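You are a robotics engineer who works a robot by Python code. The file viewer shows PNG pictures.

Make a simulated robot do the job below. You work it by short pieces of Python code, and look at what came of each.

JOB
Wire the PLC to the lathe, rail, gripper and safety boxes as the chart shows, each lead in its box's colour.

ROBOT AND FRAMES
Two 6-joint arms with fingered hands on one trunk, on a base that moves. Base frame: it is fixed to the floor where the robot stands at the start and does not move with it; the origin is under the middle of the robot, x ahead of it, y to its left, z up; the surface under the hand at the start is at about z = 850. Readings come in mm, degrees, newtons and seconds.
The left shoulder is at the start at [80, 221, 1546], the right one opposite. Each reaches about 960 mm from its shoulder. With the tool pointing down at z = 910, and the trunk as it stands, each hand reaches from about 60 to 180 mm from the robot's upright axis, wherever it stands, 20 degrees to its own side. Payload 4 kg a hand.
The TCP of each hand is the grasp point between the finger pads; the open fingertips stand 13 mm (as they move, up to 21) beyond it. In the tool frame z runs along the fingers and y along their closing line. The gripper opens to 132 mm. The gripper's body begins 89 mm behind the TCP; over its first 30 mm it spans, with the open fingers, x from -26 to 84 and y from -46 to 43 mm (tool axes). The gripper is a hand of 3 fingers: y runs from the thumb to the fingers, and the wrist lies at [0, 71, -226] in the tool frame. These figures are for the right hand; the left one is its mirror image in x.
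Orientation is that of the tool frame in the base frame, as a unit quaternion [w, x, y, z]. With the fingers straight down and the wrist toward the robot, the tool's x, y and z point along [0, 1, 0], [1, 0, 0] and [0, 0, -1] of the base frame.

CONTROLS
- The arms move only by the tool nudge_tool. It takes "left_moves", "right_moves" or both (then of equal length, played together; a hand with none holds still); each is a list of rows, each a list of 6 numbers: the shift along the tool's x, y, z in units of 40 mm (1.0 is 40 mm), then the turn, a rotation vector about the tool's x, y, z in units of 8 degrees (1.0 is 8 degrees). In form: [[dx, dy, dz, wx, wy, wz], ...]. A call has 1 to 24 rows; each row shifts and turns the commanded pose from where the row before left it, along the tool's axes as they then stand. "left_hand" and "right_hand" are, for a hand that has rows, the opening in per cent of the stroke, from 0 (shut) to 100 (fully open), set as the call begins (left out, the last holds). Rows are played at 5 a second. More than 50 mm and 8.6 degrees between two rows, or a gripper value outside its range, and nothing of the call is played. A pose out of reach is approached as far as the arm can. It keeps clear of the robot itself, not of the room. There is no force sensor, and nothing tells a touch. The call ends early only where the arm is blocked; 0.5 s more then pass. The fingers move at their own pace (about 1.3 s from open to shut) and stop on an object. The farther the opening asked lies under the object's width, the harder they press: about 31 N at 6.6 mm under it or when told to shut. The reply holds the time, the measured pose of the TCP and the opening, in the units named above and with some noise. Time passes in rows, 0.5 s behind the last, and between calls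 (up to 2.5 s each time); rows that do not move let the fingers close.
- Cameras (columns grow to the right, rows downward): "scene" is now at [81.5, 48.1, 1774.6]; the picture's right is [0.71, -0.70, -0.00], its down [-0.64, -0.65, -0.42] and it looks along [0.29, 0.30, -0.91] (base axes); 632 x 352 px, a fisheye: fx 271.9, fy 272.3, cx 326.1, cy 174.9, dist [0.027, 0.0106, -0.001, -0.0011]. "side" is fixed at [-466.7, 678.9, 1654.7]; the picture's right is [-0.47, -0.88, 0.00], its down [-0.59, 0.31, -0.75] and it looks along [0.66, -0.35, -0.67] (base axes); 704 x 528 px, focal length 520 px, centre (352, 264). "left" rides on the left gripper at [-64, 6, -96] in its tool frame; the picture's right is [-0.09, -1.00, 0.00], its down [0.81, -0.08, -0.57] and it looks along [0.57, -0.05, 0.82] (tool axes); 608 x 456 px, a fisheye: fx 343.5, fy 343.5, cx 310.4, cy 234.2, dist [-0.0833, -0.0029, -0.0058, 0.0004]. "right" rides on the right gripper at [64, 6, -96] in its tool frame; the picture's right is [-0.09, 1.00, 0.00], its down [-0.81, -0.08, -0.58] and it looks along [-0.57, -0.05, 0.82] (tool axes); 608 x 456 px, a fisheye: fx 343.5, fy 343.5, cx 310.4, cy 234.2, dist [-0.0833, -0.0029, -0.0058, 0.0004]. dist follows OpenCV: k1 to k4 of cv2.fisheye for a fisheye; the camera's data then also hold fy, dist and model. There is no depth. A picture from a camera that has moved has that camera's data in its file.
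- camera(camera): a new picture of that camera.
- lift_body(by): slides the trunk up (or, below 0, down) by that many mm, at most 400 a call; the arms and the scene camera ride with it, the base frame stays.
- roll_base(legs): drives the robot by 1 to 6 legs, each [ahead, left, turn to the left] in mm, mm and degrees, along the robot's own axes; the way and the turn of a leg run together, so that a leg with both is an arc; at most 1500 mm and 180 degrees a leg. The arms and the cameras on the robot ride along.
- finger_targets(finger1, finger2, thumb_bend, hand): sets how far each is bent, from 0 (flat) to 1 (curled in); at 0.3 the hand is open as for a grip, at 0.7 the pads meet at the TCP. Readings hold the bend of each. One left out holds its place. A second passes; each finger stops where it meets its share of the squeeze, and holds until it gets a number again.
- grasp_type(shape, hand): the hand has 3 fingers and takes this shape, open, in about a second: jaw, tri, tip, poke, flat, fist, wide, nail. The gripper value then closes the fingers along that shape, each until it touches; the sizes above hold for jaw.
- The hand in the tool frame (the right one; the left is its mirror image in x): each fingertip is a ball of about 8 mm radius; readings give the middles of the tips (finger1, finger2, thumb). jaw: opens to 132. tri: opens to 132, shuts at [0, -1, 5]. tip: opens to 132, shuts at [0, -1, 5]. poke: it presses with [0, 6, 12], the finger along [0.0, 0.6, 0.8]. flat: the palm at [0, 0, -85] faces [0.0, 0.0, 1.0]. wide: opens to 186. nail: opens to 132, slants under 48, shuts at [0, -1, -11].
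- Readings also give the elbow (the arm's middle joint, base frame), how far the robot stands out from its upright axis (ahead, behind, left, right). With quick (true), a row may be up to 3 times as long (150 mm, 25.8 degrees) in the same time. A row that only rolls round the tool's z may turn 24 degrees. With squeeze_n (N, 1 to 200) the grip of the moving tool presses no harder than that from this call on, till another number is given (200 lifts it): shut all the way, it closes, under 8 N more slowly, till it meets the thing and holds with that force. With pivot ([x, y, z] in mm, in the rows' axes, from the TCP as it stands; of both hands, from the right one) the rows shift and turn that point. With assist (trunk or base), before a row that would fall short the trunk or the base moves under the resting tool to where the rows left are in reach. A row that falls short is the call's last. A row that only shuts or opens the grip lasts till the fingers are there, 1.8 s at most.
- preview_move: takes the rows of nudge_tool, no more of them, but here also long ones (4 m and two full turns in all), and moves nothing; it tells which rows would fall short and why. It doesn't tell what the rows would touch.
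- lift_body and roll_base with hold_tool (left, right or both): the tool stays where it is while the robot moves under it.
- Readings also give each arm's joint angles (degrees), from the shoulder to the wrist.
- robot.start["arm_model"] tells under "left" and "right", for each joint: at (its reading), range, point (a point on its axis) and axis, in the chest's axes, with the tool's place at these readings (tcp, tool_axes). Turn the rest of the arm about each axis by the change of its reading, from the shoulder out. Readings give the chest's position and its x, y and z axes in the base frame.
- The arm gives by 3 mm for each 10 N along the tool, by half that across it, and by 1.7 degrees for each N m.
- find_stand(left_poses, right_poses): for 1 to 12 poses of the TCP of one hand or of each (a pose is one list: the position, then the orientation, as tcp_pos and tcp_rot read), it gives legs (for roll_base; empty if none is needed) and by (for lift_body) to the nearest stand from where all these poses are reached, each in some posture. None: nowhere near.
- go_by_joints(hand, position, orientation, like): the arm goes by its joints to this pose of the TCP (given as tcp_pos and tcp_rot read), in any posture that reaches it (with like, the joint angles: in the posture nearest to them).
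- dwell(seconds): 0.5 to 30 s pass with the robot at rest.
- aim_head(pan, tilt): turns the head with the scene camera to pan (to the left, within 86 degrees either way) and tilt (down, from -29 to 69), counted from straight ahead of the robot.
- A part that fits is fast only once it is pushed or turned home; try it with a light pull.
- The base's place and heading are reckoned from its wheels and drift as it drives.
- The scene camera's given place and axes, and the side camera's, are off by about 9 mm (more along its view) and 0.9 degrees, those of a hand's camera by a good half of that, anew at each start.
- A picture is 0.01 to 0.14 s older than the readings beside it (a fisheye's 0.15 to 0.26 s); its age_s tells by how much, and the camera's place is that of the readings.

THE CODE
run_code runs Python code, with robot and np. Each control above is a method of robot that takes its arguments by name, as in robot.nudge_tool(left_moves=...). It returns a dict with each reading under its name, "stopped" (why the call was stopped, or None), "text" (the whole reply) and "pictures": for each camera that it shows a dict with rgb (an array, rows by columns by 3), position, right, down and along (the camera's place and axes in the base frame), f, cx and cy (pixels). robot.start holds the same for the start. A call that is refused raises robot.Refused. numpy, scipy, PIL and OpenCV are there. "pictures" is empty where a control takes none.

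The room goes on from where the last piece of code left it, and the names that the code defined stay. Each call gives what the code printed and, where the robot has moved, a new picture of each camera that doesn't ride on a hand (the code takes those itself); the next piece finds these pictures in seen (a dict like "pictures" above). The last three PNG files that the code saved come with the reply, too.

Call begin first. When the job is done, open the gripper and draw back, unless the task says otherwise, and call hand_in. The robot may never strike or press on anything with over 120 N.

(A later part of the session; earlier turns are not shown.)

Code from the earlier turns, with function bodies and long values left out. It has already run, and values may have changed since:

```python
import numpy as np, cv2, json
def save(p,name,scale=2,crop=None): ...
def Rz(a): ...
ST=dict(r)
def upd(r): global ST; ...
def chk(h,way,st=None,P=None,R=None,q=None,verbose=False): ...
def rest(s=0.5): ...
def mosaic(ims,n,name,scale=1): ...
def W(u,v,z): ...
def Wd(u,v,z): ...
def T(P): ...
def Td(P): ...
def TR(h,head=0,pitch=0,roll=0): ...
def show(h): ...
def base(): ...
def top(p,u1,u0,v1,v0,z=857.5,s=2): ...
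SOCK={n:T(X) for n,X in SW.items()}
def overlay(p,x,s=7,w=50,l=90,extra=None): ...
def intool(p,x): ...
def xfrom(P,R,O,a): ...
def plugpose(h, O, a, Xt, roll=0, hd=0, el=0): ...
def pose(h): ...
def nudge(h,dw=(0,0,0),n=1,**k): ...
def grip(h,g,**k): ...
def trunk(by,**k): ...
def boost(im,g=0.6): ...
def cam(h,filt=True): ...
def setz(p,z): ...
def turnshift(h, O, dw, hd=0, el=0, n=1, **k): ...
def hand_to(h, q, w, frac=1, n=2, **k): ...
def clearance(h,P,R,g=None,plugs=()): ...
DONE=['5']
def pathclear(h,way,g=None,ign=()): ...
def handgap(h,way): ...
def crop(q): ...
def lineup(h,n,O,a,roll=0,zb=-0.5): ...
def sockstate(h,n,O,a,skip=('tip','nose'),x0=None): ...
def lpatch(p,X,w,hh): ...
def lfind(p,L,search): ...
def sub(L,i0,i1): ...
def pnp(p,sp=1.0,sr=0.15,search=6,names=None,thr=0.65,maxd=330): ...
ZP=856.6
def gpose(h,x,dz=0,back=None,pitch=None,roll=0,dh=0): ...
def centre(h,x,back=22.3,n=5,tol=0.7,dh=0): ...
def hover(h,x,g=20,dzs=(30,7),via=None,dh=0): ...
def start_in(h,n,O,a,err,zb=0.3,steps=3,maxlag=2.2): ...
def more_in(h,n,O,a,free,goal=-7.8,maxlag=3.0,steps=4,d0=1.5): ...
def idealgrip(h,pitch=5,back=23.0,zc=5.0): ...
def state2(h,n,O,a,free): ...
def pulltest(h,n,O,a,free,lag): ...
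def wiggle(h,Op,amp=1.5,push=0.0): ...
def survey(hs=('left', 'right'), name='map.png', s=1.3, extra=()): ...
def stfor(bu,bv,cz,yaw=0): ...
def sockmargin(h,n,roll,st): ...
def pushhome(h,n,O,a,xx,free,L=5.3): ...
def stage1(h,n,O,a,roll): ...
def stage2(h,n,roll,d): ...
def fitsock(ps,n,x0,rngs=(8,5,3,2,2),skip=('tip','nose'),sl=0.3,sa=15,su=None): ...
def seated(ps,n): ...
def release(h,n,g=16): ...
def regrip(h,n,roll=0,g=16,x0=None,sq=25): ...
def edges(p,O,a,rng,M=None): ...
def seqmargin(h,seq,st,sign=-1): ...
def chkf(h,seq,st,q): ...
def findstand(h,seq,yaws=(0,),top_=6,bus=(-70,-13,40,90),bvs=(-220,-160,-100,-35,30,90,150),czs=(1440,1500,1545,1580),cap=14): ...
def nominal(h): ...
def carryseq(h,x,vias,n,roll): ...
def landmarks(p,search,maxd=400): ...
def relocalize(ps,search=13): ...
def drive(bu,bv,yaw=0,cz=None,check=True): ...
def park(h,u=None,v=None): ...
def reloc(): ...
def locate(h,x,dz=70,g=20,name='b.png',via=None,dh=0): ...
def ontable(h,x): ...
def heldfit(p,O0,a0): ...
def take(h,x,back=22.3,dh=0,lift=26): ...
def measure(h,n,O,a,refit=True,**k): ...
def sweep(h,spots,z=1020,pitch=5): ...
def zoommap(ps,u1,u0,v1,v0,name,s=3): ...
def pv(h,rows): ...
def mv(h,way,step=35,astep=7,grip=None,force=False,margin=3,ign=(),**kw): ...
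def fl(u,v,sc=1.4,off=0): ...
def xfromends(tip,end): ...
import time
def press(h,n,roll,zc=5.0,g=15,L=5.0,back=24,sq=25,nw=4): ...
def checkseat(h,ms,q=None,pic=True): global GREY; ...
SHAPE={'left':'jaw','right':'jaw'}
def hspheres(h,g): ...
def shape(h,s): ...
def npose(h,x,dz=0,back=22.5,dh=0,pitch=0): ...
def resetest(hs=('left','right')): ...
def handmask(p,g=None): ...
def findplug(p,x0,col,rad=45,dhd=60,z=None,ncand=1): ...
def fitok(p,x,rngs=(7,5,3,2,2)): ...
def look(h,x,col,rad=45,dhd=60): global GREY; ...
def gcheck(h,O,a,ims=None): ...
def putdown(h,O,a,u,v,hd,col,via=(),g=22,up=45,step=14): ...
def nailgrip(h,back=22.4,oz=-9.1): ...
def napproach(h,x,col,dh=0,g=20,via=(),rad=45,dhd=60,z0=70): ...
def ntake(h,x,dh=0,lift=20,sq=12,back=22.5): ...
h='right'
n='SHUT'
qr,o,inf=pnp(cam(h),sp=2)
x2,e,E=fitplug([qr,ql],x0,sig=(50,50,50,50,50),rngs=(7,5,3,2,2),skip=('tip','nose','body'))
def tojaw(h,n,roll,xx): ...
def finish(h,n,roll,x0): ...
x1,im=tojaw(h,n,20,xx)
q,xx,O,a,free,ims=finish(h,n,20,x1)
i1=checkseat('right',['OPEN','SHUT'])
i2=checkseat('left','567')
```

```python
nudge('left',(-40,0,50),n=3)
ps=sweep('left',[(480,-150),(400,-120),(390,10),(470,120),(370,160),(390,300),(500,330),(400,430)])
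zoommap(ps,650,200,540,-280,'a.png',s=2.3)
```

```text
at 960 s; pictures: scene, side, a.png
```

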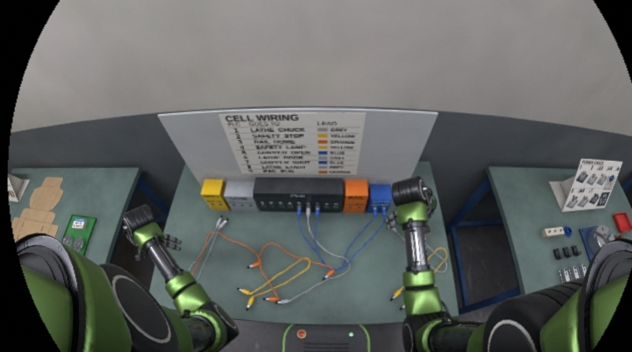

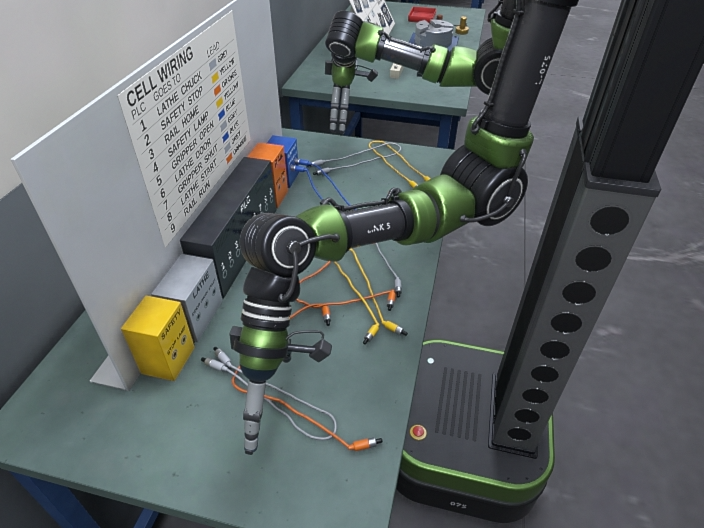

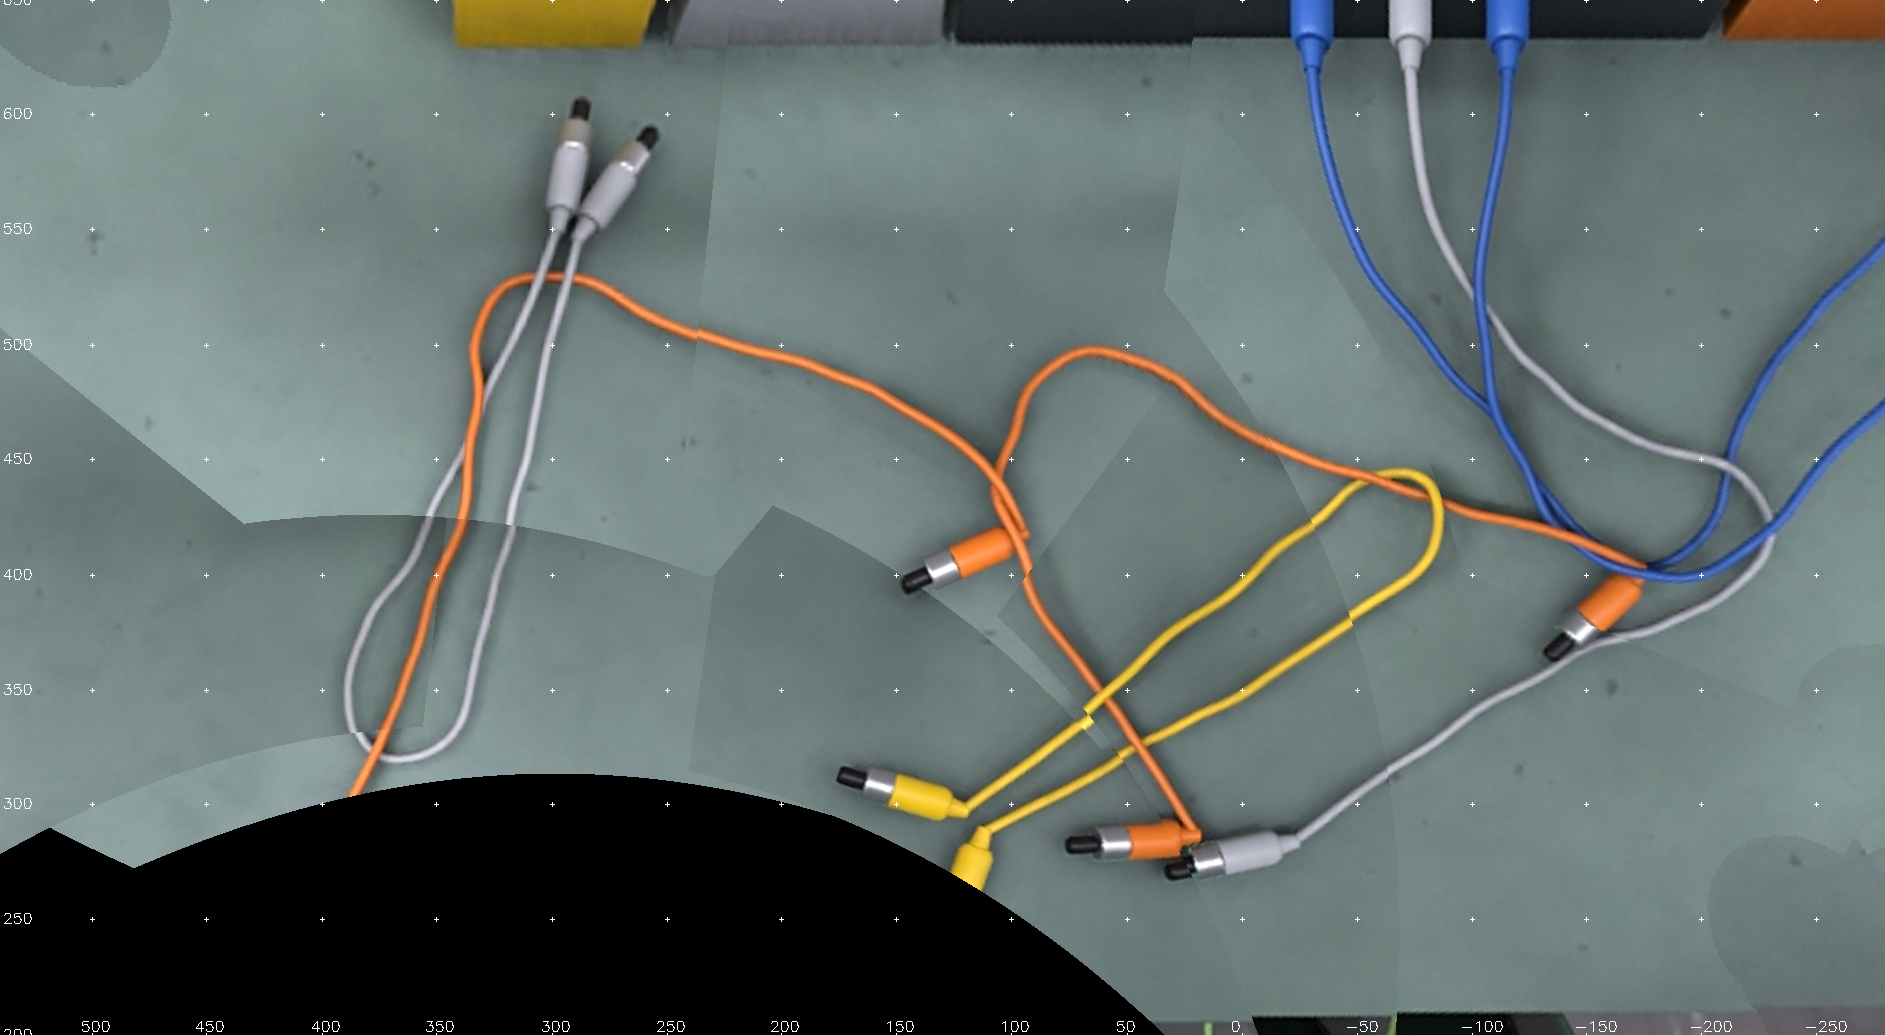

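```python
def pickseq(h,x): return [npose(h,x,60),npose(h,x,0),npose(h,x,25)]
def viaseq(h,vias): 
    O,a=nailgrip(h); return [plugpose(h,O,a,v[:3],v[4] if len(v)>4 else 0,hd=v[3]) for v in vias]
def sockseq(h,n,rn,rj):
    O,a=nailgrip(h); return [plugpose(h,O,a,SOCK[n]+[-70,0,10],rn),plugpose(h,O,a,SOCK[n]+[-3,0,0],rn),plugpose(h,*idealgrip(h,5,23,5),SOCK[n]+[-10,0,38],rj),plugpose(h,*idealgrip(h,7,23,5),SOCK[n]+[5,0,0],rj)]
def findstand2(h,seqs,yaws=(0,),bus=(-90,-60,-30,0,30,60,90),bvs=(-220,-160,-100,-40,20,80,140),czs=(1440,1490,1540,1585),cap=12,top_=6):
    b=base(); out=[]
    for yw in yaws:
      for bu in bus:
        for bv in bvs:
            for cz in czs:
                st=stfor(bu-5,bv,cz,yw); ms=[]
                for hh,seq in seqs:
                    m,q=seqmargin(hh,seq,st); ms.append(round(float(m),1))
                    if m<=0: break
                if min(ms)>0: out.append((min(min(ms),cap)-np.hypot(bu-b[0],bv-b[1])/60-abs(cz-b[3])/150-abs(yw-b[2])/8,ms,(bu,bv,yw,cz)))
    out.sort(key=lambda z:-z[0])
    for z in out[:top_]: print(z[1:])
    return out
xG1=np.array([273,22,ZP,100,0]); xY1a=np.array([310,164,ZP,75,0]); xO2L=np.array([282,62,ZP,92,0]); xO2U=np.array([372,-143,ZP,135,0]); xO1a=np.array([400,137,ZP,115,0])
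h='right'
s1=pickseq(h,xG1)+viaseq(h,[(275,-70,880,110)])
s2=pickseq(h,xY1a)+viaseq(h,[(450,100,900,40)])+sockseq(h,'4',-18,-10)
s3=pickseq(h,xO2L)+viaseq(h,[(450,80,900,40)])+sockseq(h,'3',-18,-10)
t0=time.time(); out=findstand2(h,[(h,s2),(h,s3),(h,s1)],top_=12); print(time.time()-t0,len(out)); print(ST['how far the robot stands out'] if 'how far the robot stands out' in ST else [k for k in ST])
```

```text
0.6790518760681152 0
['stopped', 'text', 'clock', 'left_tcp_pos', 'left_tcp_rot', 'left_grip_width', 'left_shape', 'left_bend', 'left_fingertips', 'left_joint angles', 'left_elbow', 'right_tcp_pos', 'right_tcp_rot', 'right_grip_width', 'right_shape', 'right_bend', 'right_fingertips', 'right_joint angles', 'right_elbow', 'trunk travel left (down, up)', 'robot x, y, heading', 'stands out', 'chest position', 'chest axes', 'head pan, tilt', 'pictures', "right joints allow a turn about the tool's z of", "left joints allow a turn about the tool's z of", 'left hand out of reach, approached as far as the arm can']
at 960 s; pictures: none, as the robot has not moved
```

```python
print(ST['stands out'])
for nm,s in (('G1 park',s1),('Y1a pick',pickseq(h,xY1a)),('O2L pick',pickseq(h,xO2L)),('sock4 R',sockseq(h,'4',-18,-10)),('sock3 R',sockseq(h,'3',-18,-10)),('s2',s2),('s3',s3)):
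    print(nm); out=findstand2(h,[(h,s)],top_=4,cap=20); print(len(out))
print('sock4 L'); out=findstand2('left',[('left',sockseq('left','4',-25,-19))],top_=4,cap=20); print(len(out))
```

```text
[515.0, 290.0, 668.0, 354.0]
G1 park
([32.5], (30, -160, 0, 1585))
([32.5], (30, -160, 0, 1540))
([28.1], (60, -160, 0, 1585))
([36.7], (0, -160, 0, 1585))
132
Y1a pick
([25.1], (30, -160, 0, 1490))
([23.1], (60, -160, 0, 1490))
([21.0], (0, -160, 0, 1490))
([28.9], (30, -100, 0, 1540))
153
O2L pick
([31.4], (30, -160, 0, 1585))
([31.4], (30, -160, 0, 1540))
([27.5], (60, -160, 0, 1585))
([35.2], (0, -160, 0, 1585))
194
sock4 R
([10.5], (90, 140, 0, 1585))
([10.0], (30, 140, 0, 1540))
([7.4], (60, 140, 0, 1540))
([6.9], (0, 140, 0, 1490))
12
sock3 R
([8.6], (90, 140, 0, 1585))
([5.3], (60, 140, 0, 1540))
([5.1], (0, 140, 0, 1490))
([2.6], (90, 140, 0, 1540))
7
s2
([10.5], (90, 140, 0, 1585))
([10.0], (30, 140, 0, 1540))
([7.4], (60, 140, 0, 1540))
([6.9], (0, 140, 0, 1490))
12
s3
([8.6], (90, 140, 0, 1585))
([5.3], (60, 140, 0, 1540))
([5.1], (0, 140, 0, 1490))
([2.6], (90, 140, 0, 1540))
7
sock4 L
([29.4], (30, -160, 0, 1585))
([22.2], (30, -160, 0, 1540))
([27.6], (60, -160, 0, 1585))
([20.4], (60, -160, 0, 1540))
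125
at 960 s; pictures: none, as the robot has not moved
```

```python
h='right'
x,p=napproach(h,xG1,'g',via=[(W(420,-200,1020),TR(h,55,3)),(W(300,-30,990),TR(h,95,0))],rad=20,dhd=25,z0=70); show(h)
```

```text
look [274.91  19.53 856.6  102.43   0.  ] score 1.43 e 0.19
right UVZ [277.42   0.24 918.95] head 99.9 z [ 0. -0. -1.] grip 26.9 q [-75.1, -0.6, 0.0, 85.8, -38.3, -70.6, -106.4]
at 967 s; pictures: scene, side, b.png
```

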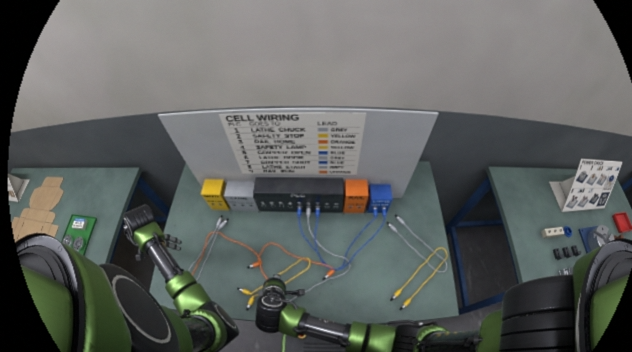

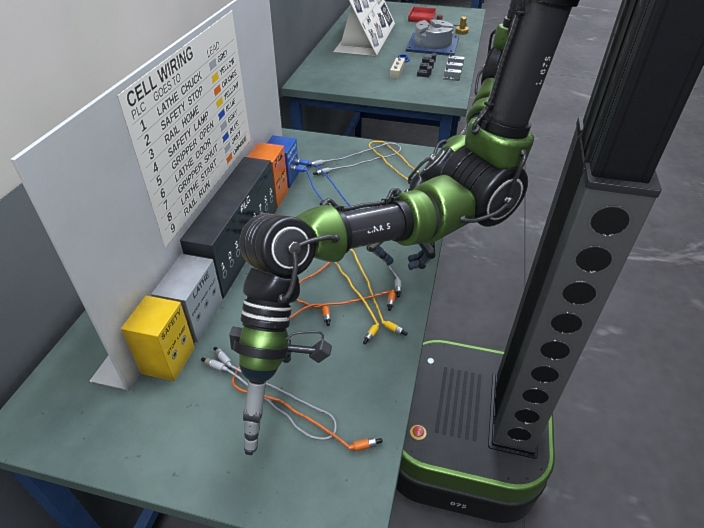

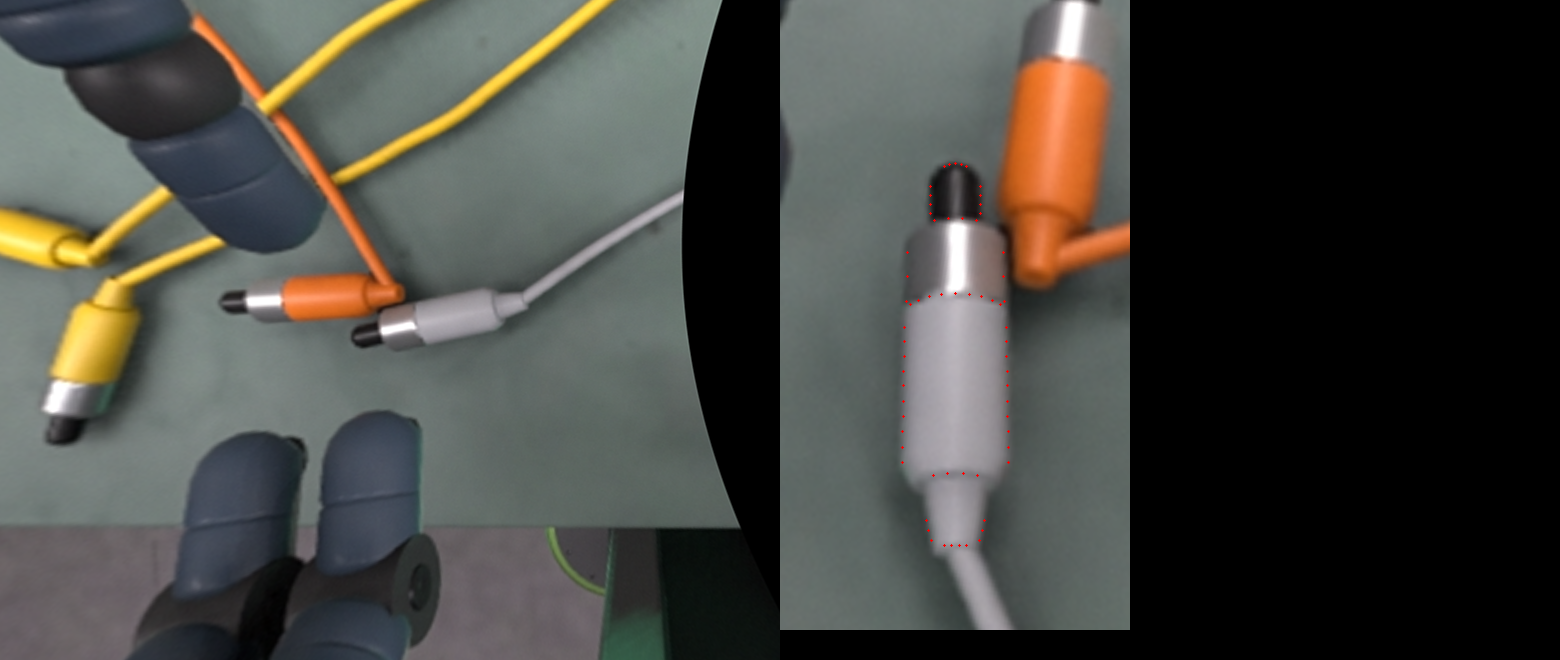

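```python
O,a,ims=ntake(h,x,back=23)
x,p=putdown(h,O,a,282,-125,95,'g',via=[plugpose(h,O,a,[276,-30,880],0,hd=100)],up=70)
xG1=x.copy()
mosaic([top(p,480,200,60,-340,z=ZP,s=2.2)]+ims[-1:],2,'a.png',1)
```

```text
O [-23.21  -0.3   -8.21] a [-1.  0. -0.] e 0.40 z 847.7
held [-24.18  -0.55  -8.22] [-1.   -0.01 -0.  ] 0.35 13.2
lifted [-23.14  -0.71  -8.22] [-1.   -0.03 -0.  ] 0.29 11.5
look [ 281.21 -125.19  856.6    94.26    0.  ] score 1.49 e 0.15
at 984 s; pictures: scene, side, a.png
```

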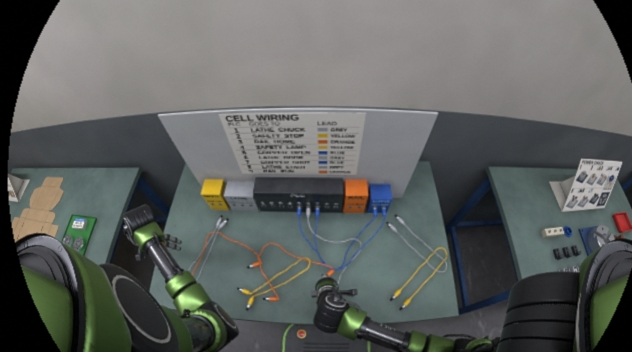

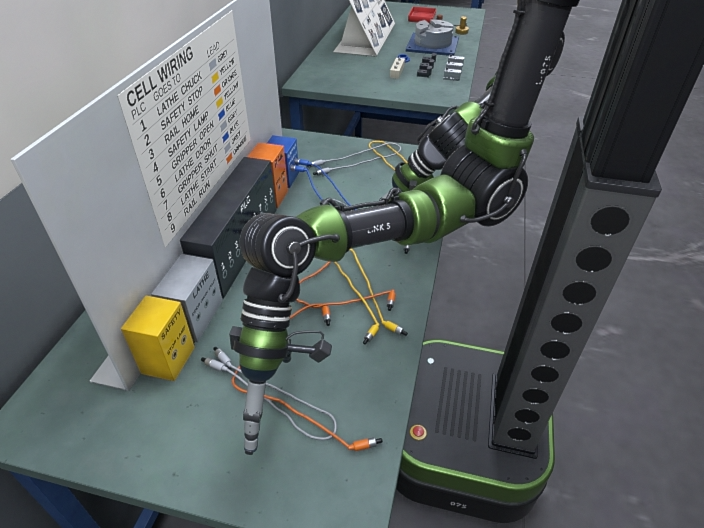

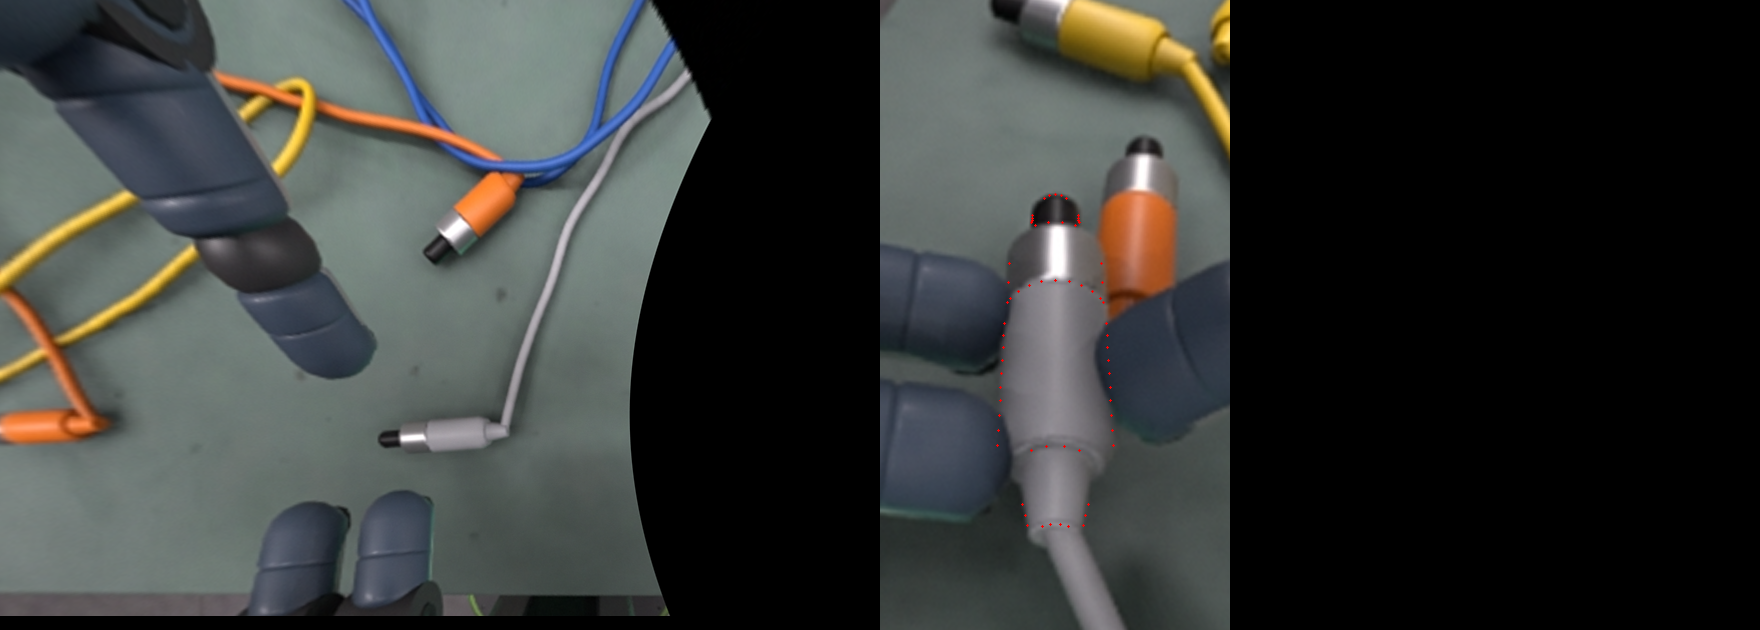

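```python
x,p=napproach(h,xY1a,'y',rad=20,dhd=25,z0=70); show(h)
```

```text
Traceback (most recent call last):
  File "code130", line 1, in <module>
    x,p=napproach(h,xY1a,'y',rad=20,dhd=25,z0=70); show(h)
        ~~~~~~~~~^^^^^^^^^^^^^^^^^^^^^^^^^^^^^^^^
  File "code117", line 4, in napproach
    shape(h,'nail'); mv(h,npose(h,x,z0,dh=dh),grip=g); x,p=look(h,x,col,rad,dhd)
                     ~~^^^^^^^^^^^^^^^^^^^^^^^^^^^^^^
  File "code80", line 14, in mv
    if bad: raise RuntimeError('preview: '+t.split('\n')[0])
            ^^^^^^^^^^^^^^^^^^^^^^^^^^^^^^^^^^^^^^^^^^^^^^^^
RuntimeError: preview: right hand would fall short: row 7, 8, 9 (row 7: the arm would meet the other arm; short by 18.0 mm and 1.0 degrees; no clear posture reaches the last pose from here; it does with the base 0.0 mm ahead and 100.0 to the left; it does with the tool turned by [3.0, 15.0, 0.0] degrees about the base axes; with assist the robot looks for a place from which the rows are in reach)
at 984 s; pictures: scene, side
```

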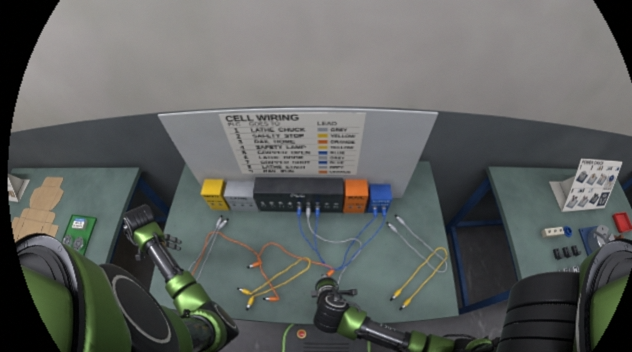

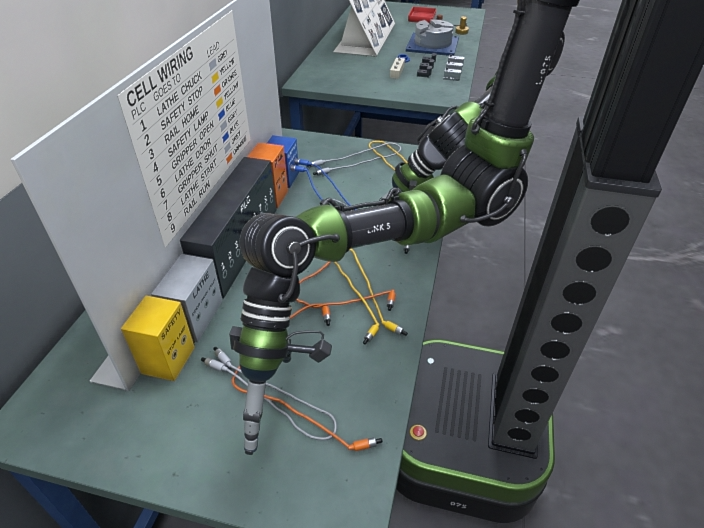

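```python
def aside(h):
    b=base(); s=1 if h=='left' else -1; Rb=Rz(np.radians(b[2])); X=np.array([b[0],b[1],0])+Rb@np.array([230,s*690,0])
    P,R=pose(h); t=T(P); way=[]
    if t[2]<1000: way.append((W(min(t[0],540),t[1],1020),R))
    X2=np.array([b[0],b[1],0])+Rb@np.array([400,s*480,0])
    if s*(t[1]-X2[1])<0: way.append((W(X2[0],X2[1],1070),TR(h,b[2]+s*0,8)))
    way.append((W(X[0],X[1],1100),TR(h,b[2]+s*35,8))); mv(h,way,step=45,astep=8)
aside('left'); show('left')
x,p=napproach(h,xY1a,'y',rad=20,dhd=25,z0=70); show(h)
```

```text
left UVZ [ 259.25  538.08 1100.53] head 35.1 z [ 0.11  0.08 -0.99] grip 131.9 q [67.5, 8.9, 0.0, 104.9, -29.1, -84.8, -124.6]
Traceback (most recent call last):
  File "code131", line 9, in <module>
    x,p=napproach(h,xY1a,'y',rad=20,dhd=25,z0=70); show(h)
        ~~~~~~~~~^^^^^^^^^^^^^^^^^^^^^^^^^^^^^^^^
  File "code117", line 4, in napproach
    shape(h,'nail'); mv(h,npose(h,x,z0,dh=dh),grip=g); x,p=look(h,x,col,rad,dhd)
                     ~~^^^^^^^^^^^^^^^^^^^^^^^^^^^^^^
  File "code80", line 14, in mv
    if bad: raise RuntimeError('preview: '+t.split('\n')[0])
            ^^^^^^^^^^^^^^^^^^^^^^^^^^^^^^^^^^^^^^^^^^^^^^^^
RuntimeError: preview: right hand would fall short: row 9 (row 9: the arm would meet the other arm; short by 6.0 mm and 0.0 degrees; the last pose is in reach with the trunk moved by -200.0 mm; with assist the robot looks for a place from which the rows are in reach)
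at 985 s; pictures: scene, side
```

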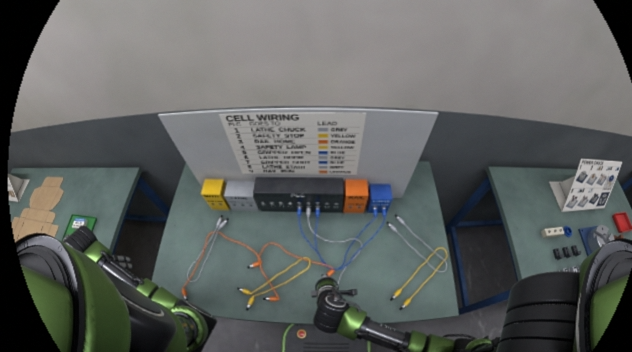

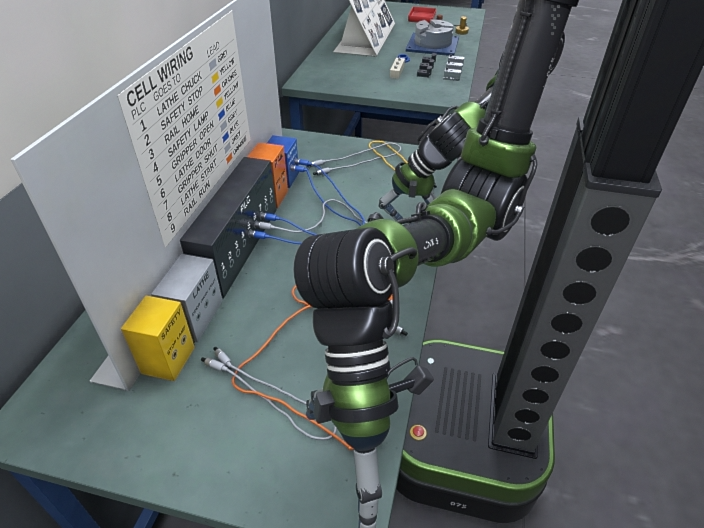

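```python
def aside(h):
    b=base(); s=1 if h=='left' else -1; Rb=Rz(np.radians(b[2])); B0=np.array([b[0],b[1],0])
    P,R=pose(h); t=T(P); way=[]
    if t[2]<1000: way.append((W(min(t[0],540),t[1],1020),R))
    X2=B0+Rb@np.array([420,s*480,0]); X=B0+Rb@np.array([330,s*800,0])
    if s*(t[1]-X2[1])<0: way.append((W(X2[0],X2[1],1070),TR(h,b[2]+s*0,8)))
    way.append((W(X[0],X[1],1200),TR(h,b[2]+s*35,15))); mv(h,way,step=45,astep=8)
aside('left'); show('left'); print(T(ST['left_elbow']))
x,p=napproach(h,xY1a,'y',rad=20,dhd=25,z0=70); show(h)
```

```text
left UVZ [ 359.61  648.02 1199.21] head 35.1 z [ 0.21  0.15 -0.97] grip 131.9 q [63.6, 30.7, 0.0, 88.6, -28.2, -86.5, -119.8]
[ 211.53  270.87 1284.1 ]
look [309.98 160.93 856.6   73.71  -0.  ] score 1.49 e 0.31
right UVZ [304.46 142.39 918.7 ] head 75.0 z [-0. -0. -1.] grip 25.8 q [-76.8, 32.3, 0.0, 39.3, -41.2, -77.1, -76.8]
at 990 s; pictures: scene, side, b.png
```

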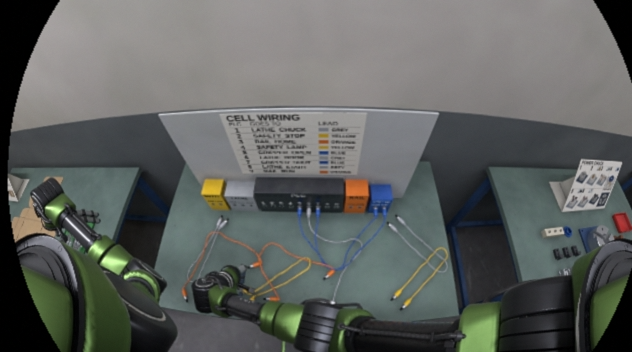

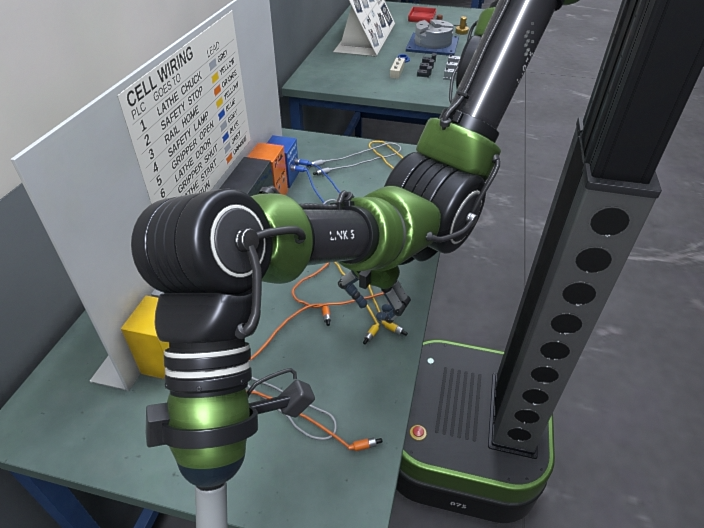

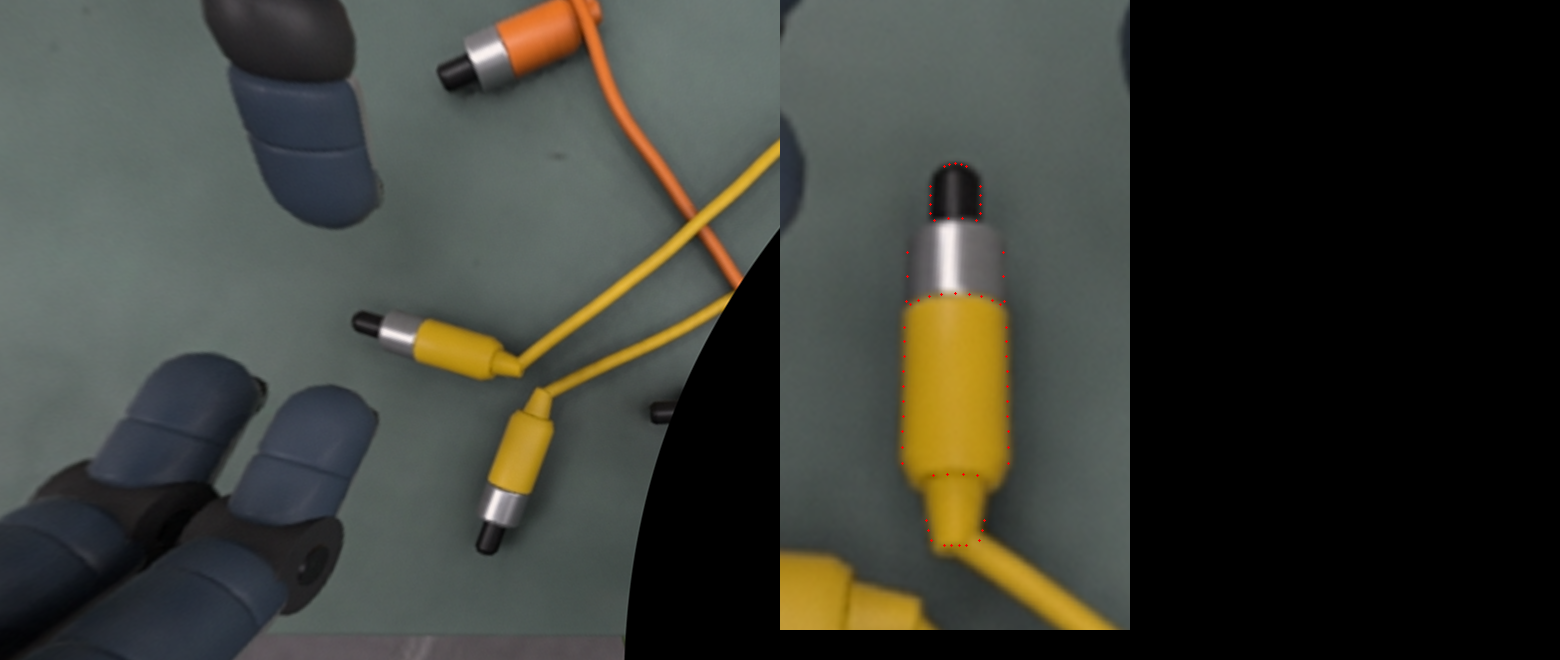

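```python
upd(robot.lift_body(by=-80.0,hold_tool='right')); rest(); resetest(); print(base())
x,p=look(h,x,'y',20,20)
O,a,ims=ntake(h,x,back=22)
way=[plugpose(h,O,a,[340,160,900],0,hd=70),plugpose(h,O,a,[450,150,915],0,hd=60)]
mv(h,way,step=12,astep=4); O,a,ok=gcheck(h,O,a,ims)
if ok:
    x,p=putdown(h,O,a,548,120,45,'y',via=[plugpose(h,O,a,[545,125,900],0,hd=48)],up=60); xY1a=x.copy()
    mosaic([top(p,640,380,240,-140,z=ZP,s=2.2)]+ims[-2:],3,'a.png',1)
```

```text
[  30.83 -152.38    0.13 1508.2 ]
look [311.39 161.2  856.6   73.82  -0.  ] score 1.57 e 0.32
 O [-21.07  -0.01  -8.11] a [-1. -0.  0.] e 0.53 z 847.7
 O [-21.17  -0.46  -8.09] a [-1.   -0.01  0.01] e 0.50 z 848.0
held [-22.36  -0.6   -8.09] [-1. -0. -0.] 0.26 12.7
lifted [-22.1   -0.57  -8.09] [-1.   -0.01 -0.  ] 0.4 11.2
  grip [-22.    -0.59  -8.09] [-1. -0. -0.] e 0.35 w 11.2 at [450.01 149.63 916.21  60.27   0.14]
Traceback (most recent call last):
  File "code133", line 7, in <module>
    x,p=putdown(h,O,a,548,120,45,'y',via=[plugpose(h,O,a,[545,125,900],0,hd=48)],up=60); xY1a=x.copy()
        ~~~~~~~^^^^^^^^^^^^^^^^^^^^^^^^^^^^^^^^^^^^^^^^^^^^^^^^^^^^^^^^^^^^^^^^^^^^^^^^
  File "code115", line 2, in putdown
    mv(h,list(via)+[plugpose(h,O,a,[u,v,ZP+10],0,hd=hd)],step=step,astep=5)
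    ~~^^^^^^^^^^^^^^^^^^^^^^^^^^^^^^^^^^^^^^^^^^^^^^^^^^^^^^^^^^^^^^^^^^^^^
  File "code80", line 7, in mv
    if (m<0.5 or j>25) and not force: raise RuntimeError(f'path bad margin {m} jump {j} {q}')
                                      ^^^^^^^^^^^^^^^^^^^^^^^^^^^^^^^^^^^^^^^^^^^^^^^^^^^^^^^
RuntimeError: path bad margin -99 jump 999 [-60.76  46.86   0.    23.38 -41.3  -77.19 -74.07]
at 1008 s; pictures: scene, side
```

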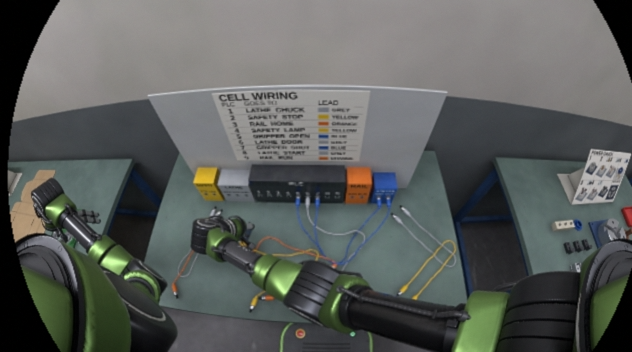

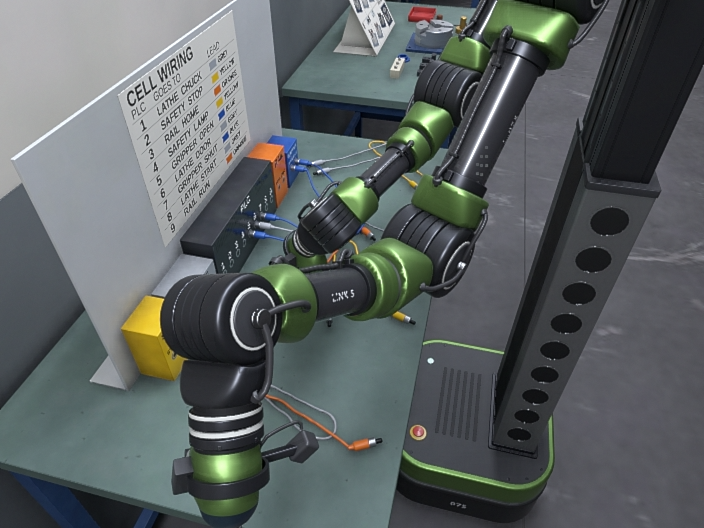

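```python
for bv in(-60,-40,-10):
    for cz in(1510,1585):
        st=stfor(25,bv,cz); print(bv,cz,[round(float(seqmargin(hh,s,st)[0]),1) for hh,s in(('left',pickseq('left',np.array([548,120,ZP,45,0]))+sockseq('left','4',-25,-19)),('left',sockseq('left','3',-25,-19)),('right',viaseq('right',[(450,150,915,60),(548,120,856,45)])),('right',pickseq('right',xO2L)),('right',pickseq('right',xO2U)))])
def drivehold(h,bu,bv):
    b=base(); d=Rz(np.radians(-b[2]))@np.array([bu-b[0],bv-b[1],0])
    upd(robot.roll_base(legs=[[float(d[0]),float(d[1]),0]],hold_tool=h)); rest(1); resetest(); print('base',base())
drivehold('right',30,-50); show(h)
ps=reloc(); O,a,ok=gcheck(h,O,a)
```

```text
-60 1510 [-9.0, 15.5, -50.0, 33.2, 24.8]
-60 1585 [4.1, 27.5, -50.0, 35.6, 30.6]
-40 1510 [-9.6, 15.0, 12.6, 34.0, 29.8]
-40 1585 [3.8, 27.1, -50.0, 36.8, 36.1]
-10 1510 [-10.2, 14.5, 25.7, 35.6, 30.6]
-10 1585 [3.7, 23.8, -50.0, 38.8, 44.2]
base [  28.73  -45.35    0.33 1507.  ]
right UVZ [436.59 132.31 907.6 ] head 60.7 z [-0.  0. -1.] grip 10.1 q [-58.5, 19.9, 0.0, 70.9, -39.9, -89.1, -91.9]
reloc [0, 4] [-0.12  1.83] 0.29 rms 0.38
reloc [0, 4] [0.17 0.01] 0.03 rms 0.38
base [  28.67  -43.84    0.01 1507.  ]
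  grip [-21.55  -0.67  -8.09] [-1.   -0.01 -0.  ] e 0.44 w 10.1 at [448.74 150.06 916.03  59.82   0.07]
at 1014 s; pictures: scene, side
```

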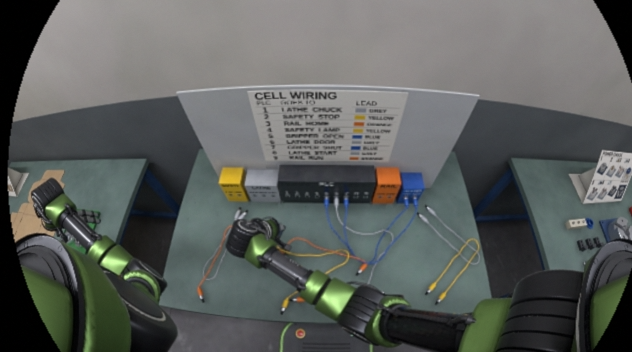

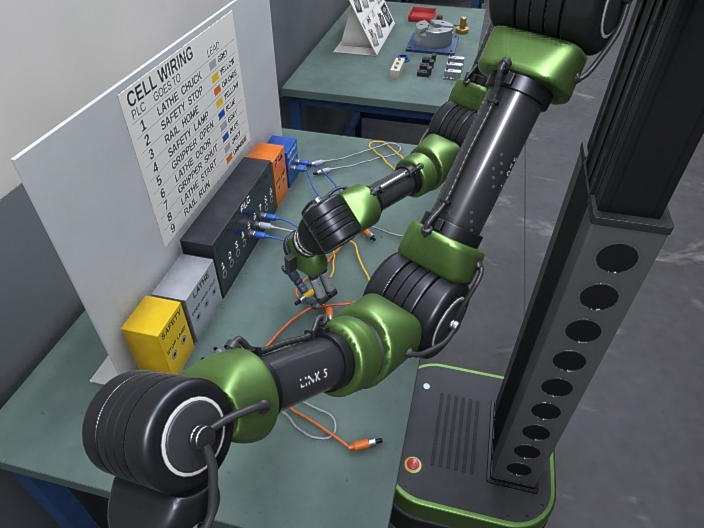

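```python
for (u,v,hd) in ((560,100,15),(555,80,15),(550,70,20)):
    print(chk(h,[plugpose(h,O,a,[u,v,900],0,hd=hd+15),plugpose(h,O,a,[u,v,856],0,hd=hd)])[:2])
x,p=putdown(h,O,a,558,85,15,'y',via=[plugpose(h,O,a,[545,95,905],0,hd=35)],up=60); xY1a=x.copy()
mosaic([top(p,640,380,240,-140,z=ZP,s=2.2)],1,'a.png',1)
```

```text
(-99, 999)
(-99, 999)
(16.6, 5.3)
look [559.    87.83 856.6    4.33   0.  ] score 1.65 e 0.59
at 1023 s; pictures: scene, side, a.png
```

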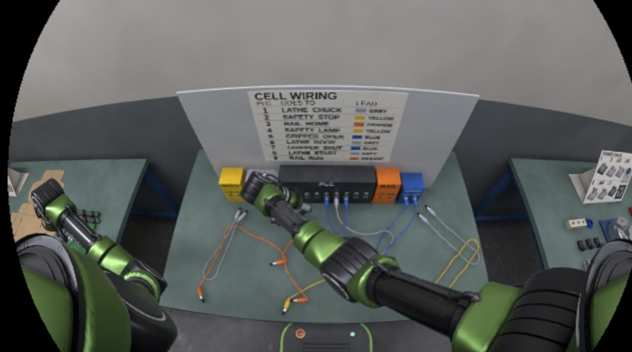

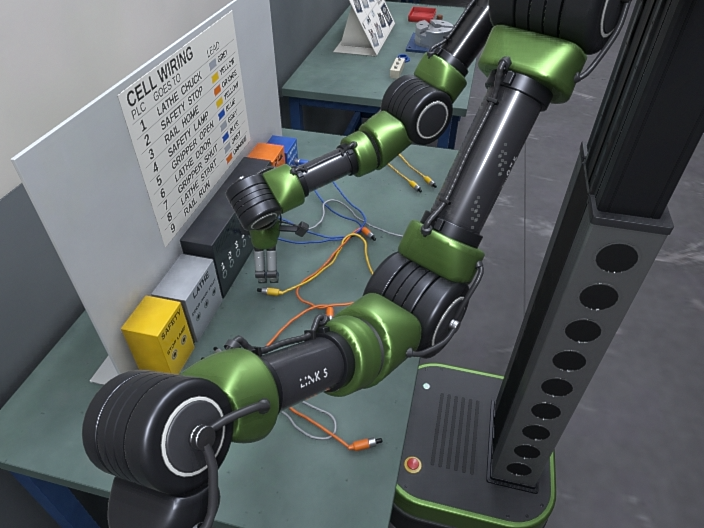

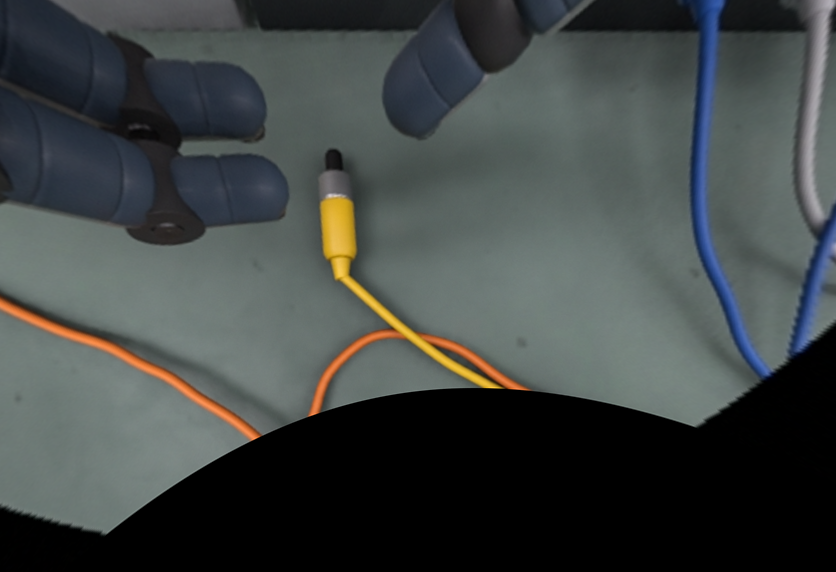

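```python
nudge('right',(-30,-20,70),n=3); mv('right',(W(430,-380,1040),TR('right',20,5)))
trunk(min(78,ST['trunk travel left (down, up)'][1]-1)); print(base())
def japproach(h,x,col,dh=0,g=20,via=(),rad=45,dhd=60,z0=60):
    x=np.array(x,float); x[2]=ZP; x[4]=0
    if via: mv(h,list(via))
    shape(h,'jaw'); mv(h,gpose(h,x,z0,dh=dh),grip=g); x,p=look(h,x,col,rad,dhd)
    mosaic([top(p,x[0]+110,x[0]-110,x[1]+130,x[1]-130,z=ZP,s=3),overlay(p,x)],2,'b.png'); return x,p
def jtake(h,x,dh=0,back=22.8):
    ims=[]
    for dz,rg in((25,(7,5,3,2,2)),(8,(5,3,2,2))):
        mv(h,gpose(h,x,dz,dh=dh,back=back),step=18,margin=1); rest(); p=cam(h); x,e=fitok(p,x,rg)
    ims.append(overlay(p,x)); O,a,im=take(h,x,back=back,dh=dh)
    if ST[h+'_grip_width']<9: mosaic(ims+im,4,'a.png'); raise RuntimeError('not held')
    return O,a,ims+im
h='left'
x,p=japproach(h,xY1a,'y',via=[(W(450,400,1100),TR(h,5,8)),(W(520,150,1000),TR(h,0,3))],rad=20,dhd=25)
O,a,ims=jtake(h,x)
mosaic(ims,4,'a.png',0.8)
```

```text
far off [ 4.26  2.14 -8.5 ]
Traceback (most recent call last):
  File "code136", line 1, in <module>
    nudge('right',(-30,-20,70),n=3); mv('right',(W(430,-380,1040),TR('right',20,5)))
                                     ~~^^^^^^^^^^^^^^^^^^^^^^^^^^^^^^^^^^^^^^^^^^^^^
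  File "code80", line 7, in mv
    if (m<0.5 or j>25) and not force: raise RuntimeError(f'path bad margin {m} jump {j} {q}')
                                      ^^^^^^^^^^^^^^^^^^^^^^^^^^^^^^^^^^^^^^^^^^^^^^^^^^^^^^^
RuntimeError: path bad margin -1.0 jump 3.6 [  10.99  -11.02    0.    129.4   -30.98  -90.93 -127.6 ]
at 1024 s; pictures: scene, side
```

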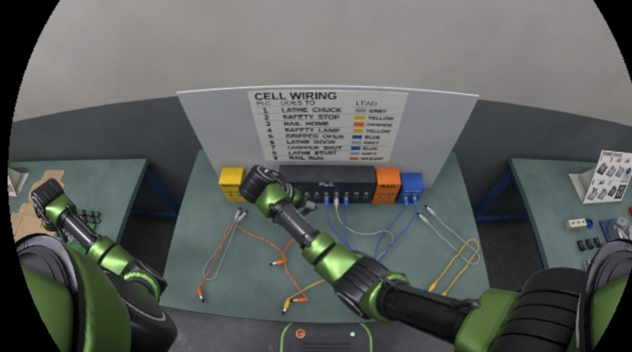

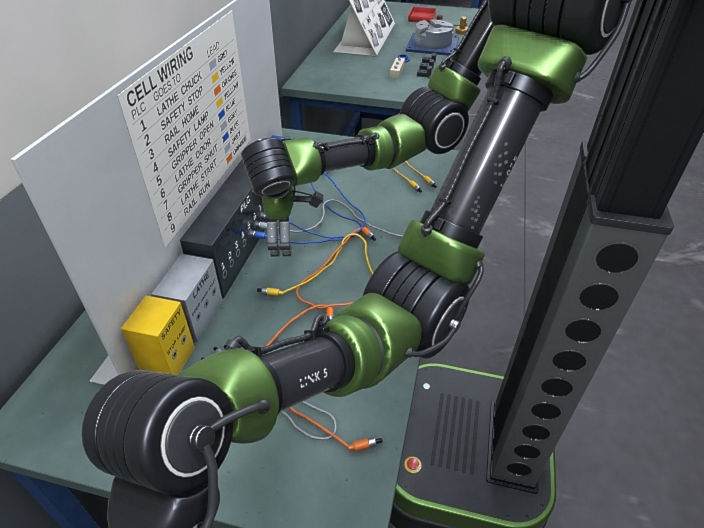

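```python
rest(); trunk(min(78,ST['trunk travel left (down, up)'][1]-1)); print(base())
mv('right',(W(470,-400,1050),TR('right',20,5)))
def japproach(h,x,col,dh=0,g=20,via=(),rad=45,dhd=60,z0=60):
    x=np.array(x,float); x[2]=ZP; x[4]=0
    if via: mv(h,list(via))
    shape(h,'jaw'); mv(h,gpose(h,x,z0,dh=dh),grip=g); x,p=look(h,x,col,rad,dhd)
    mosaic([top(p,x[0]+110,x[0]-110,x[1]+130,x[1]-130,z=ZP,s=3),overlay(p,x)],2,'b.png'); return x,p
def jtake(h,x,dh=0,back=22.8):
    ims=[]
    for dz,rg in((25,(7,5,3,2,2)),(8,(5,3,2,2))):
        mv(h,gpose(h,x,dz,dh=dh,back=back),step=18,margin=1); rest(); p=cam(h); x,e=fitok(p,x,rg)
    ims.append(overlay(p,x)); O,a,im=take(h,x,back=back,dh=dh)
    if ST[h+'_grip_width']<9: mosaic(ims+im,4,'a.png'); raise RuntimeError('not held')
    return O,a,ims+im
h='left'
x,p=japproach(h,xY1a,'y',via=[(W(450,400,1100),TR(h,5,8)),(W(520,150,1000),TR(h,0,3))],rad=20,dhd=25)
O,a,ims=jtake(h,x)
mosaic(ims,4,'a.png',0.8)
```

```text
[  28.6   -43.77    0.01 1586.5 ]
Traceback (most recent call last):
  File "code137", line 2, in <module>
    mv('right',(W(470,-400,1050),TR('right',20,5)))
    ~~^^^^^^^^^^^^^^^^^^^^^^^^^^^^^^^^^^^^^^^^^^^^^
  File "code80", line 7, in mv
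    if (m<0.5 or j>25) and not force: raise RuntimeError(f'path bad margin {m} jump {j} {q}')
                                      ^^^^^^^^^^^^^^^^^^^^^^^^^^^^^^^^^^^^^^^^^^^^^^^^^^^^^^^
RuntimeError: path bad margin 0.2 jump 3.1 [  13.01   -7.26    0.    114.28  -30.54  -80.22 -123.4 ]
at 1027 s; pictures: scene, side
```

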